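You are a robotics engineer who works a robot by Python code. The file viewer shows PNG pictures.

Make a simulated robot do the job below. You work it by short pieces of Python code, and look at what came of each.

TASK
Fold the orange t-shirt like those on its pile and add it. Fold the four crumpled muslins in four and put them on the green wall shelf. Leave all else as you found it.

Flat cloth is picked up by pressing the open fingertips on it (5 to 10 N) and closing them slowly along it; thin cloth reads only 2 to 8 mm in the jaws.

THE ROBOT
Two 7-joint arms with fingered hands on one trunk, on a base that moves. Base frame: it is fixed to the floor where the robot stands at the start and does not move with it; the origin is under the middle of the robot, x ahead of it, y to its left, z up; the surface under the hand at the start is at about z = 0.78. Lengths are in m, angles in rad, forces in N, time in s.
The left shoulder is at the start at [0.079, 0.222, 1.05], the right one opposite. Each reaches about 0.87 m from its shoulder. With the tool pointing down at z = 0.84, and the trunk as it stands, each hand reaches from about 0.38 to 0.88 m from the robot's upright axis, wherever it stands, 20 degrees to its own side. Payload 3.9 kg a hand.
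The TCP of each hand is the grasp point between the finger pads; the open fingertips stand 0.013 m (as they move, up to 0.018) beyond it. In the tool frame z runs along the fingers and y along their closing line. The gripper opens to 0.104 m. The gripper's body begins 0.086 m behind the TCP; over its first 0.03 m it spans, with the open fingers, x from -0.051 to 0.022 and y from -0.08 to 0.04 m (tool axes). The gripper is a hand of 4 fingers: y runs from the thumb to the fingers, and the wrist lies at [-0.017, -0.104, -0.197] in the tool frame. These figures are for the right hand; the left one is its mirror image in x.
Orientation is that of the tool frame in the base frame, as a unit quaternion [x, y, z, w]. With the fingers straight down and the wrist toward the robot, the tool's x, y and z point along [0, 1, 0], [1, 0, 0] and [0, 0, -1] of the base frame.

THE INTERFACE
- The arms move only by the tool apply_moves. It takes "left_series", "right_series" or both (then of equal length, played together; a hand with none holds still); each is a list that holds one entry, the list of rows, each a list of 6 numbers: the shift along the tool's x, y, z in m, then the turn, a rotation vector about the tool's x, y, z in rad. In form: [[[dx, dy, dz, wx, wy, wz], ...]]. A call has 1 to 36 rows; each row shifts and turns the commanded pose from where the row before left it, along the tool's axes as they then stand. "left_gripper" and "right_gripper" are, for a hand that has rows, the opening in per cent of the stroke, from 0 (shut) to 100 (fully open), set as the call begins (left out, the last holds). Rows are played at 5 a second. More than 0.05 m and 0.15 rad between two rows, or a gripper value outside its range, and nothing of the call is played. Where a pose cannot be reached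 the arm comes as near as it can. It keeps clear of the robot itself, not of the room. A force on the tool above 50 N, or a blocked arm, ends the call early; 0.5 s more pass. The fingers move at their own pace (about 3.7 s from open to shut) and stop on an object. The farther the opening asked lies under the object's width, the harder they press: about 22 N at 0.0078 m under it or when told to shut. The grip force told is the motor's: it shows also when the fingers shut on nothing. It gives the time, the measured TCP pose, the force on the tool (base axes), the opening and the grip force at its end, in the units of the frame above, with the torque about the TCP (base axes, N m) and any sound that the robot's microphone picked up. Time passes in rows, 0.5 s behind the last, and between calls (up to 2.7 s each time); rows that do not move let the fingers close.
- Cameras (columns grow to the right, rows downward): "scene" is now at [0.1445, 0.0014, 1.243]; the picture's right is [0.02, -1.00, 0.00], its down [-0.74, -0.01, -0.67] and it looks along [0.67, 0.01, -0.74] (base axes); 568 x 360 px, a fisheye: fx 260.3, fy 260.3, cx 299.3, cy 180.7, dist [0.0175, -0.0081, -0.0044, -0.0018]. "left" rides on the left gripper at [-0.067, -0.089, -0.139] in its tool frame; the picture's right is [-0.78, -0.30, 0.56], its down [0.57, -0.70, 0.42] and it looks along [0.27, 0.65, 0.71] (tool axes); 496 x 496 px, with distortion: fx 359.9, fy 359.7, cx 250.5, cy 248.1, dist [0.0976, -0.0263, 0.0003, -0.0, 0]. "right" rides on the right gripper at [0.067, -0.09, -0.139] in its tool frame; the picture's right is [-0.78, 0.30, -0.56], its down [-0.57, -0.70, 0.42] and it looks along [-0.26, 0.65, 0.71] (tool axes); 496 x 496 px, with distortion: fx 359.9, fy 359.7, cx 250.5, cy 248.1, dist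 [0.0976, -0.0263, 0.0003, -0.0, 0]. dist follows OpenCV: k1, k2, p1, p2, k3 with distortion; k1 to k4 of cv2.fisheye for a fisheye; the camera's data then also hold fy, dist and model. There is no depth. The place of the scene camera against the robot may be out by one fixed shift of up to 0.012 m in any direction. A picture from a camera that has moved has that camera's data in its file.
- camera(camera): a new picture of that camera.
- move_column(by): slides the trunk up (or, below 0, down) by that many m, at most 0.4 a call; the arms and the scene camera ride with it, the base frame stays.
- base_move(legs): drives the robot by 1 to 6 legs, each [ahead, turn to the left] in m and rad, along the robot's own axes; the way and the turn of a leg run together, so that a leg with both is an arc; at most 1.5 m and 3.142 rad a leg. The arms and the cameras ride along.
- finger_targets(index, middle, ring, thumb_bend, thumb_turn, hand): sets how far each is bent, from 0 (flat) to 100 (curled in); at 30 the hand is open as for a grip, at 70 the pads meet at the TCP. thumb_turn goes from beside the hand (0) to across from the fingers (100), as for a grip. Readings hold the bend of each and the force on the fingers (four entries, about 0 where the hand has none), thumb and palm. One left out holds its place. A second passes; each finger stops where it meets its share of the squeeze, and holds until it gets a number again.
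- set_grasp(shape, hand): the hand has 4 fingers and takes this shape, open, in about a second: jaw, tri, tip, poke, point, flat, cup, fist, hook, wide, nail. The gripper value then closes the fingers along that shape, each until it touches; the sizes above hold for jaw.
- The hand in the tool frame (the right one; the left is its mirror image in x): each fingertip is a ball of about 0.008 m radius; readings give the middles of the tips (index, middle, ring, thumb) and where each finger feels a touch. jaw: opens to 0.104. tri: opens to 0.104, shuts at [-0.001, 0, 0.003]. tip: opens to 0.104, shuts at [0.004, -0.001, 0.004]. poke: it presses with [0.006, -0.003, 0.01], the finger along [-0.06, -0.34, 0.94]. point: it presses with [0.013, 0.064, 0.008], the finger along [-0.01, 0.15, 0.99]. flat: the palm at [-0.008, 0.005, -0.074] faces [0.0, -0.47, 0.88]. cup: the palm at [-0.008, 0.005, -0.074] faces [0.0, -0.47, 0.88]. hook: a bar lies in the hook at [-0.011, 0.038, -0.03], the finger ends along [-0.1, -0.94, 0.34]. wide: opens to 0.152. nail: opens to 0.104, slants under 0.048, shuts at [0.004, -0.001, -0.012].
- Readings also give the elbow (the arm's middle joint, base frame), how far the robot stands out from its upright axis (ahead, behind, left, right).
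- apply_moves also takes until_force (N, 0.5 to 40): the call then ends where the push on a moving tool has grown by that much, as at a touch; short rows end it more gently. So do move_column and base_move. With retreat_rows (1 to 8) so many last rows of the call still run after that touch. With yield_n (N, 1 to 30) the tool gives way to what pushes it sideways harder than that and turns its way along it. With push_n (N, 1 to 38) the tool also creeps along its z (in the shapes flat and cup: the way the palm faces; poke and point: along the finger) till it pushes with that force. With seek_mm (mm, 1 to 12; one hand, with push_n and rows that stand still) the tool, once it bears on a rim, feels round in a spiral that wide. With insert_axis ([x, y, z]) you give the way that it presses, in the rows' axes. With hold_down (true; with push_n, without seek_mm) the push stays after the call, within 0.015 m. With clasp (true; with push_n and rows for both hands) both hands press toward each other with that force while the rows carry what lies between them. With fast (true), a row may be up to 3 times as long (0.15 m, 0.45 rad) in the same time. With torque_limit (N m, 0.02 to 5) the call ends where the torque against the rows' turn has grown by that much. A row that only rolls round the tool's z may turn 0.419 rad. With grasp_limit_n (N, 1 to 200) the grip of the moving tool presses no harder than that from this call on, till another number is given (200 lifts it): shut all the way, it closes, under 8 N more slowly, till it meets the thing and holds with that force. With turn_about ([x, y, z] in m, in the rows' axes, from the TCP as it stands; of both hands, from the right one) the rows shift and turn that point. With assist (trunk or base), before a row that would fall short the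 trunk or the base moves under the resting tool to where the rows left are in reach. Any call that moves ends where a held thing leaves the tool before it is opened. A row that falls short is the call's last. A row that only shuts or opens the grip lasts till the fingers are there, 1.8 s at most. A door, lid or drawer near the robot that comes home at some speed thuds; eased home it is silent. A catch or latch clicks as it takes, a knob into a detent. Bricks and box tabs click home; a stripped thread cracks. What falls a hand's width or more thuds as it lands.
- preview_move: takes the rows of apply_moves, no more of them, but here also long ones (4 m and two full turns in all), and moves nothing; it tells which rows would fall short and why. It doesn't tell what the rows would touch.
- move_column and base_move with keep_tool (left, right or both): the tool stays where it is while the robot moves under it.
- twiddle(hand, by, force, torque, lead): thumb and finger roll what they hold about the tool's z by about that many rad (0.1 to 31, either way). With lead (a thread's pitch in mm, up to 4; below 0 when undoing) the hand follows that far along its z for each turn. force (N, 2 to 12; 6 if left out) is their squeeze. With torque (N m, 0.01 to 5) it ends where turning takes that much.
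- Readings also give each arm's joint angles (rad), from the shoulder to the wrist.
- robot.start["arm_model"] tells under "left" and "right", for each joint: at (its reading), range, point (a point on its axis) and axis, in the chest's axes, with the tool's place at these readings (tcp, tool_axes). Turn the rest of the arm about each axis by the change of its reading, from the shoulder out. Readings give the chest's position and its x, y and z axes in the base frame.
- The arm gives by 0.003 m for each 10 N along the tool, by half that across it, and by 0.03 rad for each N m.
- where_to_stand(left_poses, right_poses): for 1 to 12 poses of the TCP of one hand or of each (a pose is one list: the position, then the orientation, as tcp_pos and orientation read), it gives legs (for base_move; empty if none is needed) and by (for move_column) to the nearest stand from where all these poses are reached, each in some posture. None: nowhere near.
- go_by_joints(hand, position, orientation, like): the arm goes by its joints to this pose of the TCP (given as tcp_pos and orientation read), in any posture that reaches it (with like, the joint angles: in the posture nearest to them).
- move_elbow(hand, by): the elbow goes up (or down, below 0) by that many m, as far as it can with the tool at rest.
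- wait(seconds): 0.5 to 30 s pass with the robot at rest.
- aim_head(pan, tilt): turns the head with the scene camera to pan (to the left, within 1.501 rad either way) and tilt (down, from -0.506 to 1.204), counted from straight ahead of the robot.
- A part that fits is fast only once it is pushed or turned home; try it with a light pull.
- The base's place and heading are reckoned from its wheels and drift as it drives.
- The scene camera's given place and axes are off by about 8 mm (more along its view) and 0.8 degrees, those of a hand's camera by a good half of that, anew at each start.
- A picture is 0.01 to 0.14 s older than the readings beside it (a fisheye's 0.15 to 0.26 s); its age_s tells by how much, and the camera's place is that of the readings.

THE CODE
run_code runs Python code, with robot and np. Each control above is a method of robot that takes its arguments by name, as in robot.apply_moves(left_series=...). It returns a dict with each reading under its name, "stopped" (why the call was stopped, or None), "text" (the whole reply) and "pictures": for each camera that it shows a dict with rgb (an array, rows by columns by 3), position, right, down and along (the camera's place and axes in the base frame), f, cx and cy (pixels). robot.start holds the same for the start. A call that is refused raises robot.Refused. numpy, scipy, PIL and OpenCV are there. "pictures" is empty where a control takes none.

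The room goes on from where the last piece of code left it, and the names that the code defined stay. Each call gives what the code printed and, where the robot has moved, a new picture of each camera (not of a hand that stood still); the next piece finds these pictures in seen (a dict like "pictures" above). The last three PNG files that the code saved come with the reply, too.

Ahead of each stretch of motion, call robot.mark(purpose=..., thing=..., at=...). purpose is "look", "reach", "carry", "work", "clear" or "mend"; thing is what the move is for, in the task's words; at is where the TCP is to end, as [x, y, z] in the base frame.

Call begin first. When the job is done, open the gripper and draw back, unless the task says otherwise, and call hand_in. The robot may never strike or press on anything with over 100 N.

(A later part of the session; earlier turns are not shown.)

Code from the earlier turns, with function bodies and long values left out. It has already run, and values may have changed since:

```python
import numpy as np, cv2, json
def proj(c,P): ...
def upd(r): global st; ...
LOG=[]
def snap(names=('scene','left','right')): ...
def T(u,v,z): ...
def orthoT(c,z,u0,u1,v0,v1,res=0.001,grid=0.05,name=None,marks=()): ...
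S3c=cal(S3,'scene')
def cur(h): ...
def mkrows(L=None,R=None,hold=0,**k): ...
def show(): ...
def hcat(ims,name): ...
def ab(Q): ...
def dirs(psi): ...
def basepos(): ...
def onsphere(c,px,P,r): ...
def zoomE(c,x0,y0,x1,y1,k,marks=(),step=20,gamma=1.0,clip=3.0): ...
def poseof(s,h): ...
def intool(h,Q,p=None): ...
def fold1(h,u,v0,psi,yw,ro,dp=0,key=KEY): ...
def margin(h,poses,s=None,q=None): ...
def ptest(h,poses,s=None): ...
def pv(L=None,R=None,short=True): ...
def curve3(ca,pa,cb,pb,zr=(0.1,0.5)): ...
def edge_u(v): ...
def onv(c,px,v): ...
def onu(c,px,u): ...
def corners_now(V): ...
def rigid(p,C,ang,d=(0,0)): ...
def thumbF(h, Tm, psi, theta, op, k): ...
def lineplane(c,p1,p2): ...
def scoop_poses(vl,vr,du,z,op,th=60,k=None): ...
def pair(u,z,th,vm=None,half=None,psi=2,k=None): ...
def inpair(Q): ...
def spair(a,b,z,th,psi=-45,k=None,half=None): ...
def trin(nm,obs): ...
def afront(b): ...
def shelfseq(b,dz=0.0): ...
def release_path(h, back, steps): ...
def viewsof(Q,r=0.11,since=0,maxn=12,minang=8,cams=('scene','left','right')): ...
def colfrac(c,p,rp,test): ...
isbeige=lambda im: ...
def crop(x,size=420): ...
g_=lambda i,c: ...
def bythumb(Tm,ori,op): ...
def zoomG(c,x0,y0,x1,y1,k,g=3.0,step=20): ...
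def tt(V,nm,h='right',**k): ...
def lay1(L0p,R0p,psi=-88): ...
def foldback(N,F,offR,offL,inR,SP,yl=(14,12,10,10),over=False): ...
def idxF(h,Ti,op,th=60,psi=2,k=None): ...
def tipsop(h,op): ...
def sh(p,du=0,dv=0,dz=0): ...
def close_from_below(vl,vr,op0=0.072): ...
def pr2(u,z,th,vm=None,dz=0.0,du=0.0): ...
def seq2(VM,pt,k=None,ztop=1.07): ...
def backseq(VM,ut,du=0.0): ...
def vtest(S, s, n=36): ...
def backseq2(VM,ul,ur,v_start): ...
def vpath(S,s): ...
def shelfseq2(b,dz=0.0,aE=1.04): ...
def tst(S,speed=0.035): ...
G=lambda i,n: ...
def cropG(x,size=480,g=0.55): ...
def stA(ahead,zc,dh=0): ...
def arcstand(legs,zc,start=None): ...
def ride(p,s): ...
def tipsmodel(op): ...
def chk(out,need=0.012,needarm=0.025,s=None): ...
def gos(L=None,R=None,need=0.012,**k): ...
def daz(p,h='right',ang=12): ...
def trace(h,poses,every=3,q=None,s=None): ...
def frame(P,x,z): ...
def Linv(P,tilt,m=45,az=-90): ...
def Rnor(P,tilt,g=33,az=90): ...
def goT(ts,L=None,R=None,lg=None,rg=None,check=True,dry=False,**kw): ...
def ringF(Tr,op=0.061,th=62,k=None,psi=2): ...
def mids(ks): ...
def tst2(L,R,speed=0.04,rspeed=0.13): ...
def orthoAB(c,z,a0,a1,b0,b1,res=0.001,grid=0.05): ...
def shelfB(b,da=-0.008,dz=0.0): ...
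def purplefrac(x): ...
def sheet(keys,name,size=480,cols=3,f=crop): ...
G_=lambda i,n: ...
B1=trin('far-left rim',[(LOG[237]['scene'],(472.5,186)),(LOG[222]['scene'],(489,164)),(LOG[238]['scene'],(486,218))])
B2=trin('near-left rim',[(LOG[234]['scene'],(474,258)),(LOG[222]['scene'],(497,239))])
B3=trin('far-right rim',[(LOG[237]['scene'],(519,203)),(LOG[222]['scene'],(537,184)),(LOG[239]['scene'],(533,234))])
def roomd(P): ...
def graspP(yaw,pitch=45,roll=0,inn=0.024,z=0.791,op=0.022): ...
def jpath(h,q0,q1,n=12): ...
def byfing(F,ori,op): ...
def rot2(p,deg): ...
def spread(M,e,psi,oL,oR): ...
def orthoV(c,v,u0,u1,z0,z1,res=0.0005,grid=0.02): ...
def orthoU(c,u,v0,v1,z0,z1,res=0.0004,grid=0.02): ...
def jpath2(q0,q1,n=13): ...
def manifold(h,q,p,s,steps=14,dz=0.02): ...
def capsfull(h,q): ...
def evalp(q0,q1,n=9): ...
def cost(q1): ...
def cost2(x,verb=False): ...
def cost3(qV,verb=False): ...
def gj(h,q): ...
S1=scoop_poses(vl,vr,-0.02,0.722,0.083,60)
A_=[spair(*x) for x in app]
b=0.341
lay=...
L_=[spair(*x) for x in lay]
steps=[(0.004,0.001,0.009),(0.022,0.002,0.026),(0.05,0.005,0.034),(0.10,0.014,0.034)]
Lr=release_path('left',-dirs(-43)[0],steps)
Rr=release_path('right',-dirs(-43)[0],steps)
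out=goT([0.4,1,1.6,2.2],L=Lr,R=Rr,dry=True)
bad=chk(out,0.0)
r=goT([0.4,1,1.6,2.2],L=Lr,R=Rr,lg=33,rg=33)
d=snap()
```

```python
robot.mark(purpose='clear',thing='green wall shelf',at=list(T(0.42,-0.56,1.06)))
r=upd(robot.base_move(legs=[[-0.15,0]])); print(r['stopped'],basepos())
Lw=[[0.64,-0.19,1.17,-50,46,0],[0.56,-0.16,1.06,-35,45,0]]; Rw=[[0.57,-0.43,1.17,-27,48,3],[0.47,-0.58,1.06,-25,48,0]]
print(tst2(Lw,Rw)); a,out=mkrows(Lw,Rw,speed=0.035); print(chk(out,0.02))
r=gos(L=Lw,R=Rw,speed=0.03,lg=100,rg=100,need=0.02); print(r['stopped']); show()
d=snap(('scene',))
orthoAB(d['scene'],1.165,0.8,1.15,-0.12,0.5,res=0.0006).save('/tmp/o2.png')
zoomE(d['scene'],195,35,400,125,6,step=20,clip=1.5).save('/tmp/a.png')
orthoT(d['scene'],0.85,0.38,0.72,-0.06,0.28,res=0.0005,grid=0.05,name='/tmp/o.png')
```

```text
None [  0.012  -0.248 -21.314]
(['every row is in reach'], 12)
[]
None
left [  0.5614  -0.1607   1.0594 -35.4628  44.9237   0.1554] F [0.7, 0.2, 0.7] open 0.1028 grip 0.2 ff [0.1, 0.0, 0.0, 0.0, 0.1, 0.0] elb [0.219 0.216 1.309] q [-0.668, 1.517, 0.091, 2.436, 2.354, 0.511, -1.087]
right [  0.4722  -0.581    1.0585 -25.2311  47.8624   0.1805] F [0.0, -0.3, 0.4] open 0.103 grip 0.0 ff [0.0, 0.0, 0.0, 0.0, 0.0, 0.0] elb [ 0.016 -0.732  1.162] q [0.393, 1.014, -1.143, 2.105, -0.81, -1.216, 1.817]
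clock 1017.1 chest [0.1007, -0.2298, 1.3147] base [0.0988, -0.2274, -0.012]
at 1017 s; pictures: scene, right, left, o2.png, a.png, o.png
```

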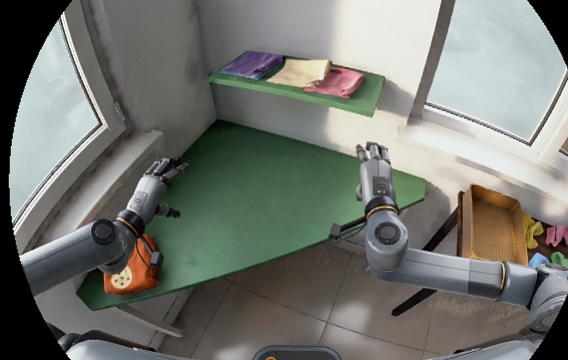

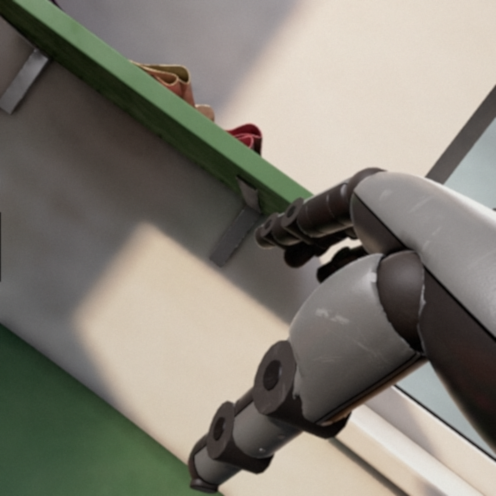

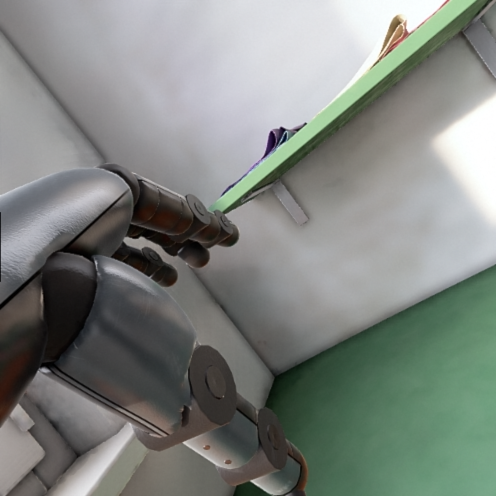

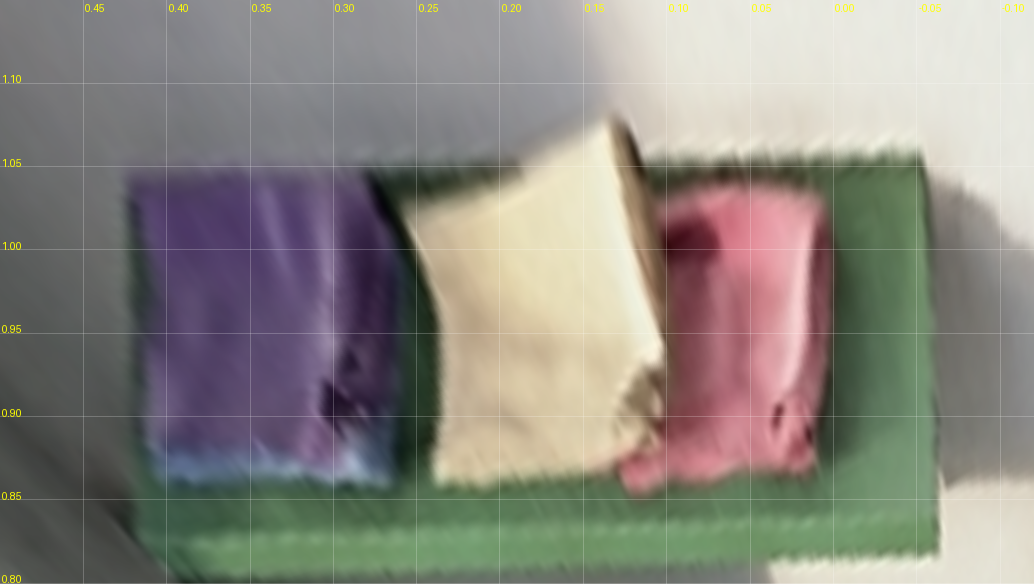

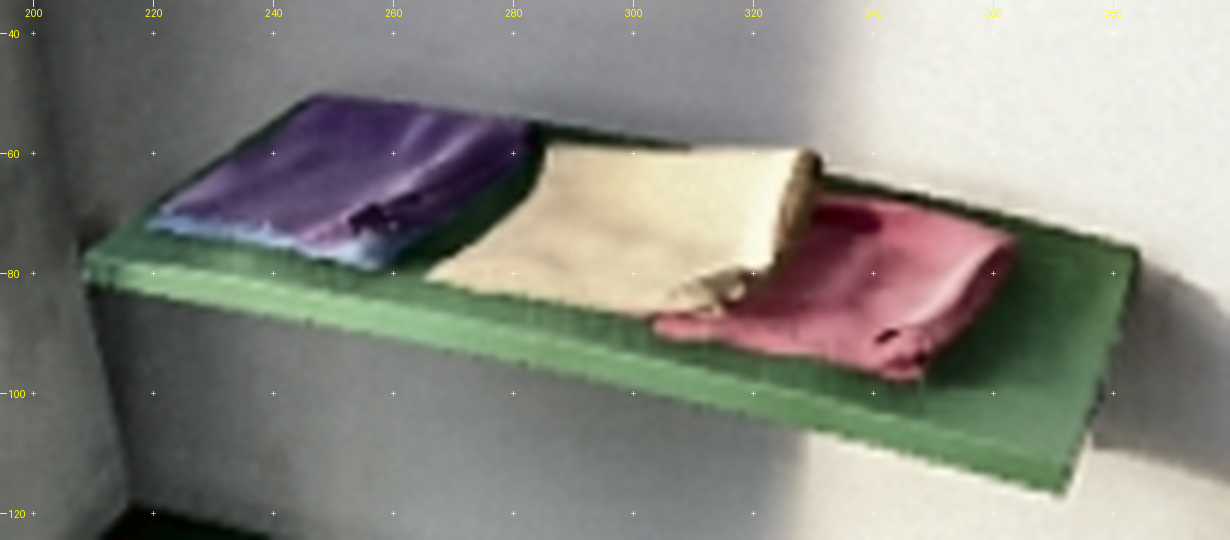

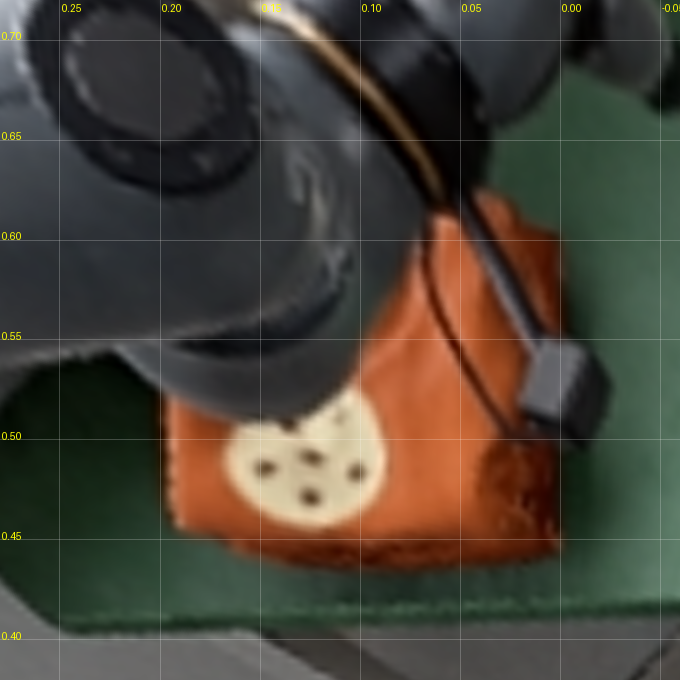

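```python
def near(c,Q,r,k,marks=()):
    p=proj(c,T(*Q)).astype(int); return zoomE(c,max(p[0]-r,0),max(p[1]-r,0),min(p[0]+r,568),min(p[1]+r,360),k,marks=marks,clip=1.5)
hcat([near(S1,(0.25,-1.08,0.85),75,4,[B1,B2,B3]),near(d['scene'],(0.25,-1.08,0.85),75,4,[B1,B2,B3])],'/tmp/a.png')
i_=max(i for i in range(len(LOG)) if 'scene' in LOG[i] and LOG[i]['st']['clock']<990)
hcat([near(LOG[150]['scene'],(0.55,0.11,0.84),45,6),near(LOG[i_]['scene'],(0.55,0.11,0.84),45,6)],'/tmp/b.png')
```

```text
Traceback (most recent call last):
  File "code512", line 4, in <module>
    hcat([near(S1,(0.25,-1.08,0.85),75,4,[B1,B2,B3]),near(d['scene'],(0.25,-1.08,0.85),75,4,[B1,B2,B3])],'/tmp/a.png')
          ~~~~^^^^^^^^^^^^^^^^^^^^^^^^^^^^^^^^^^^^^^
  File "code512", line 3, in near
    p=proj(c,T(*Q)).astype(int); return zoomE(c,max(p[0]-r,0),max(p[1]-r,0),min(p[0]+r,568),min(p[1]+r,360),k,marks=marks,clip=1.5)
      ~~~~^^^^^^^^^
  File "code2", line 8, in proj
    Q=(P.reshape(-1,3)-c['position'])@camR(c)
                       ~^^^^^^^^^^^^
TypeError: tuple indices must be integers or slices, not str
at 1017 s; pictures: none, as the robot has not moved
```

```python
hcat([near(S3c,(0.25,-1.08,0.85),75,4,[B1,B2,B3]),near(d['scene'],(0.25,-1.08,0.85),75,4,[B1,B2,B3])],'/tmp/a.png')
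i_=max(i for i in range(len(LOG)) if 'scene' in LOG[i] and LOG[i]['st']['clock']<990)
hcat([near(LOG[144]['scene'],(0.55,0.11,0.84),45,6),near(LOG[i_]['scene'],(0.55,0.11,0.84),45,6)],'/tmp/b.png')
```

```text
at 1017 s; pictures: a.png, b.png
```

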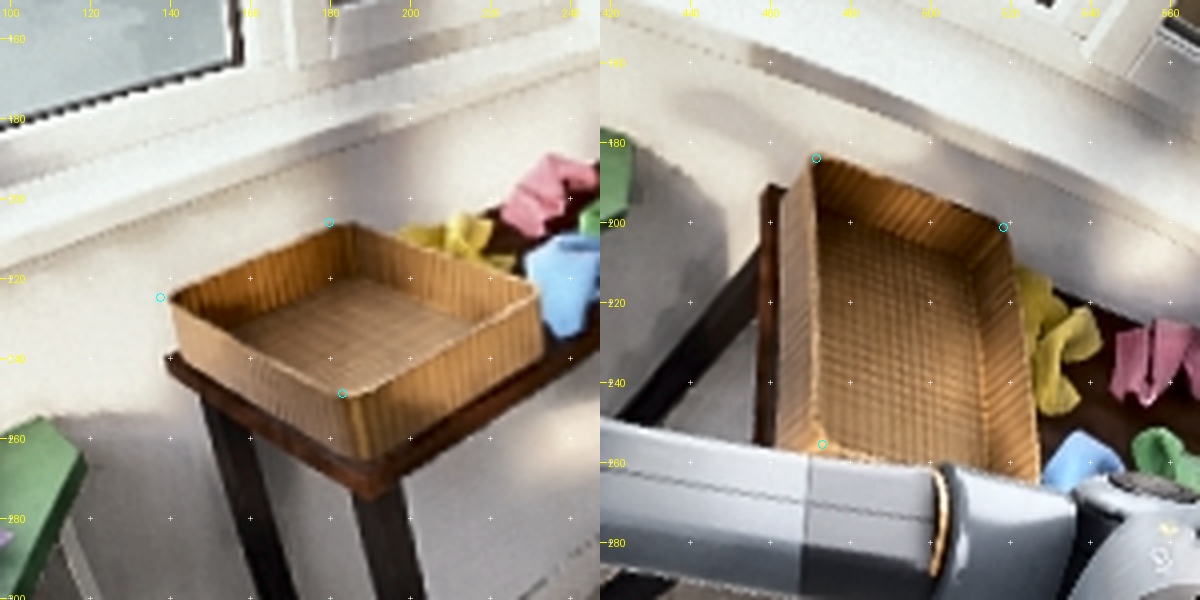

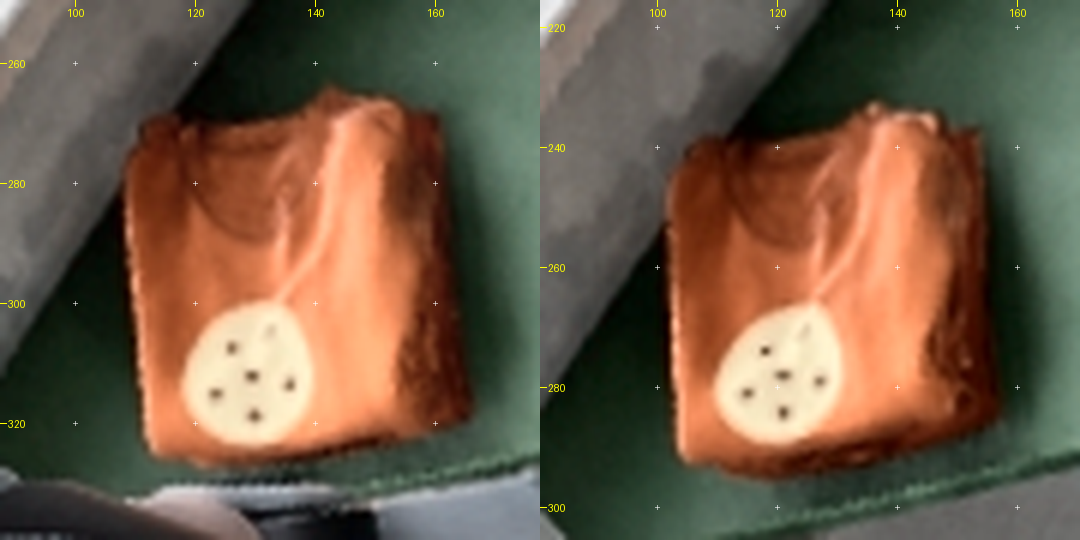

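Request:
hand_in()

```text
Handed in.
```

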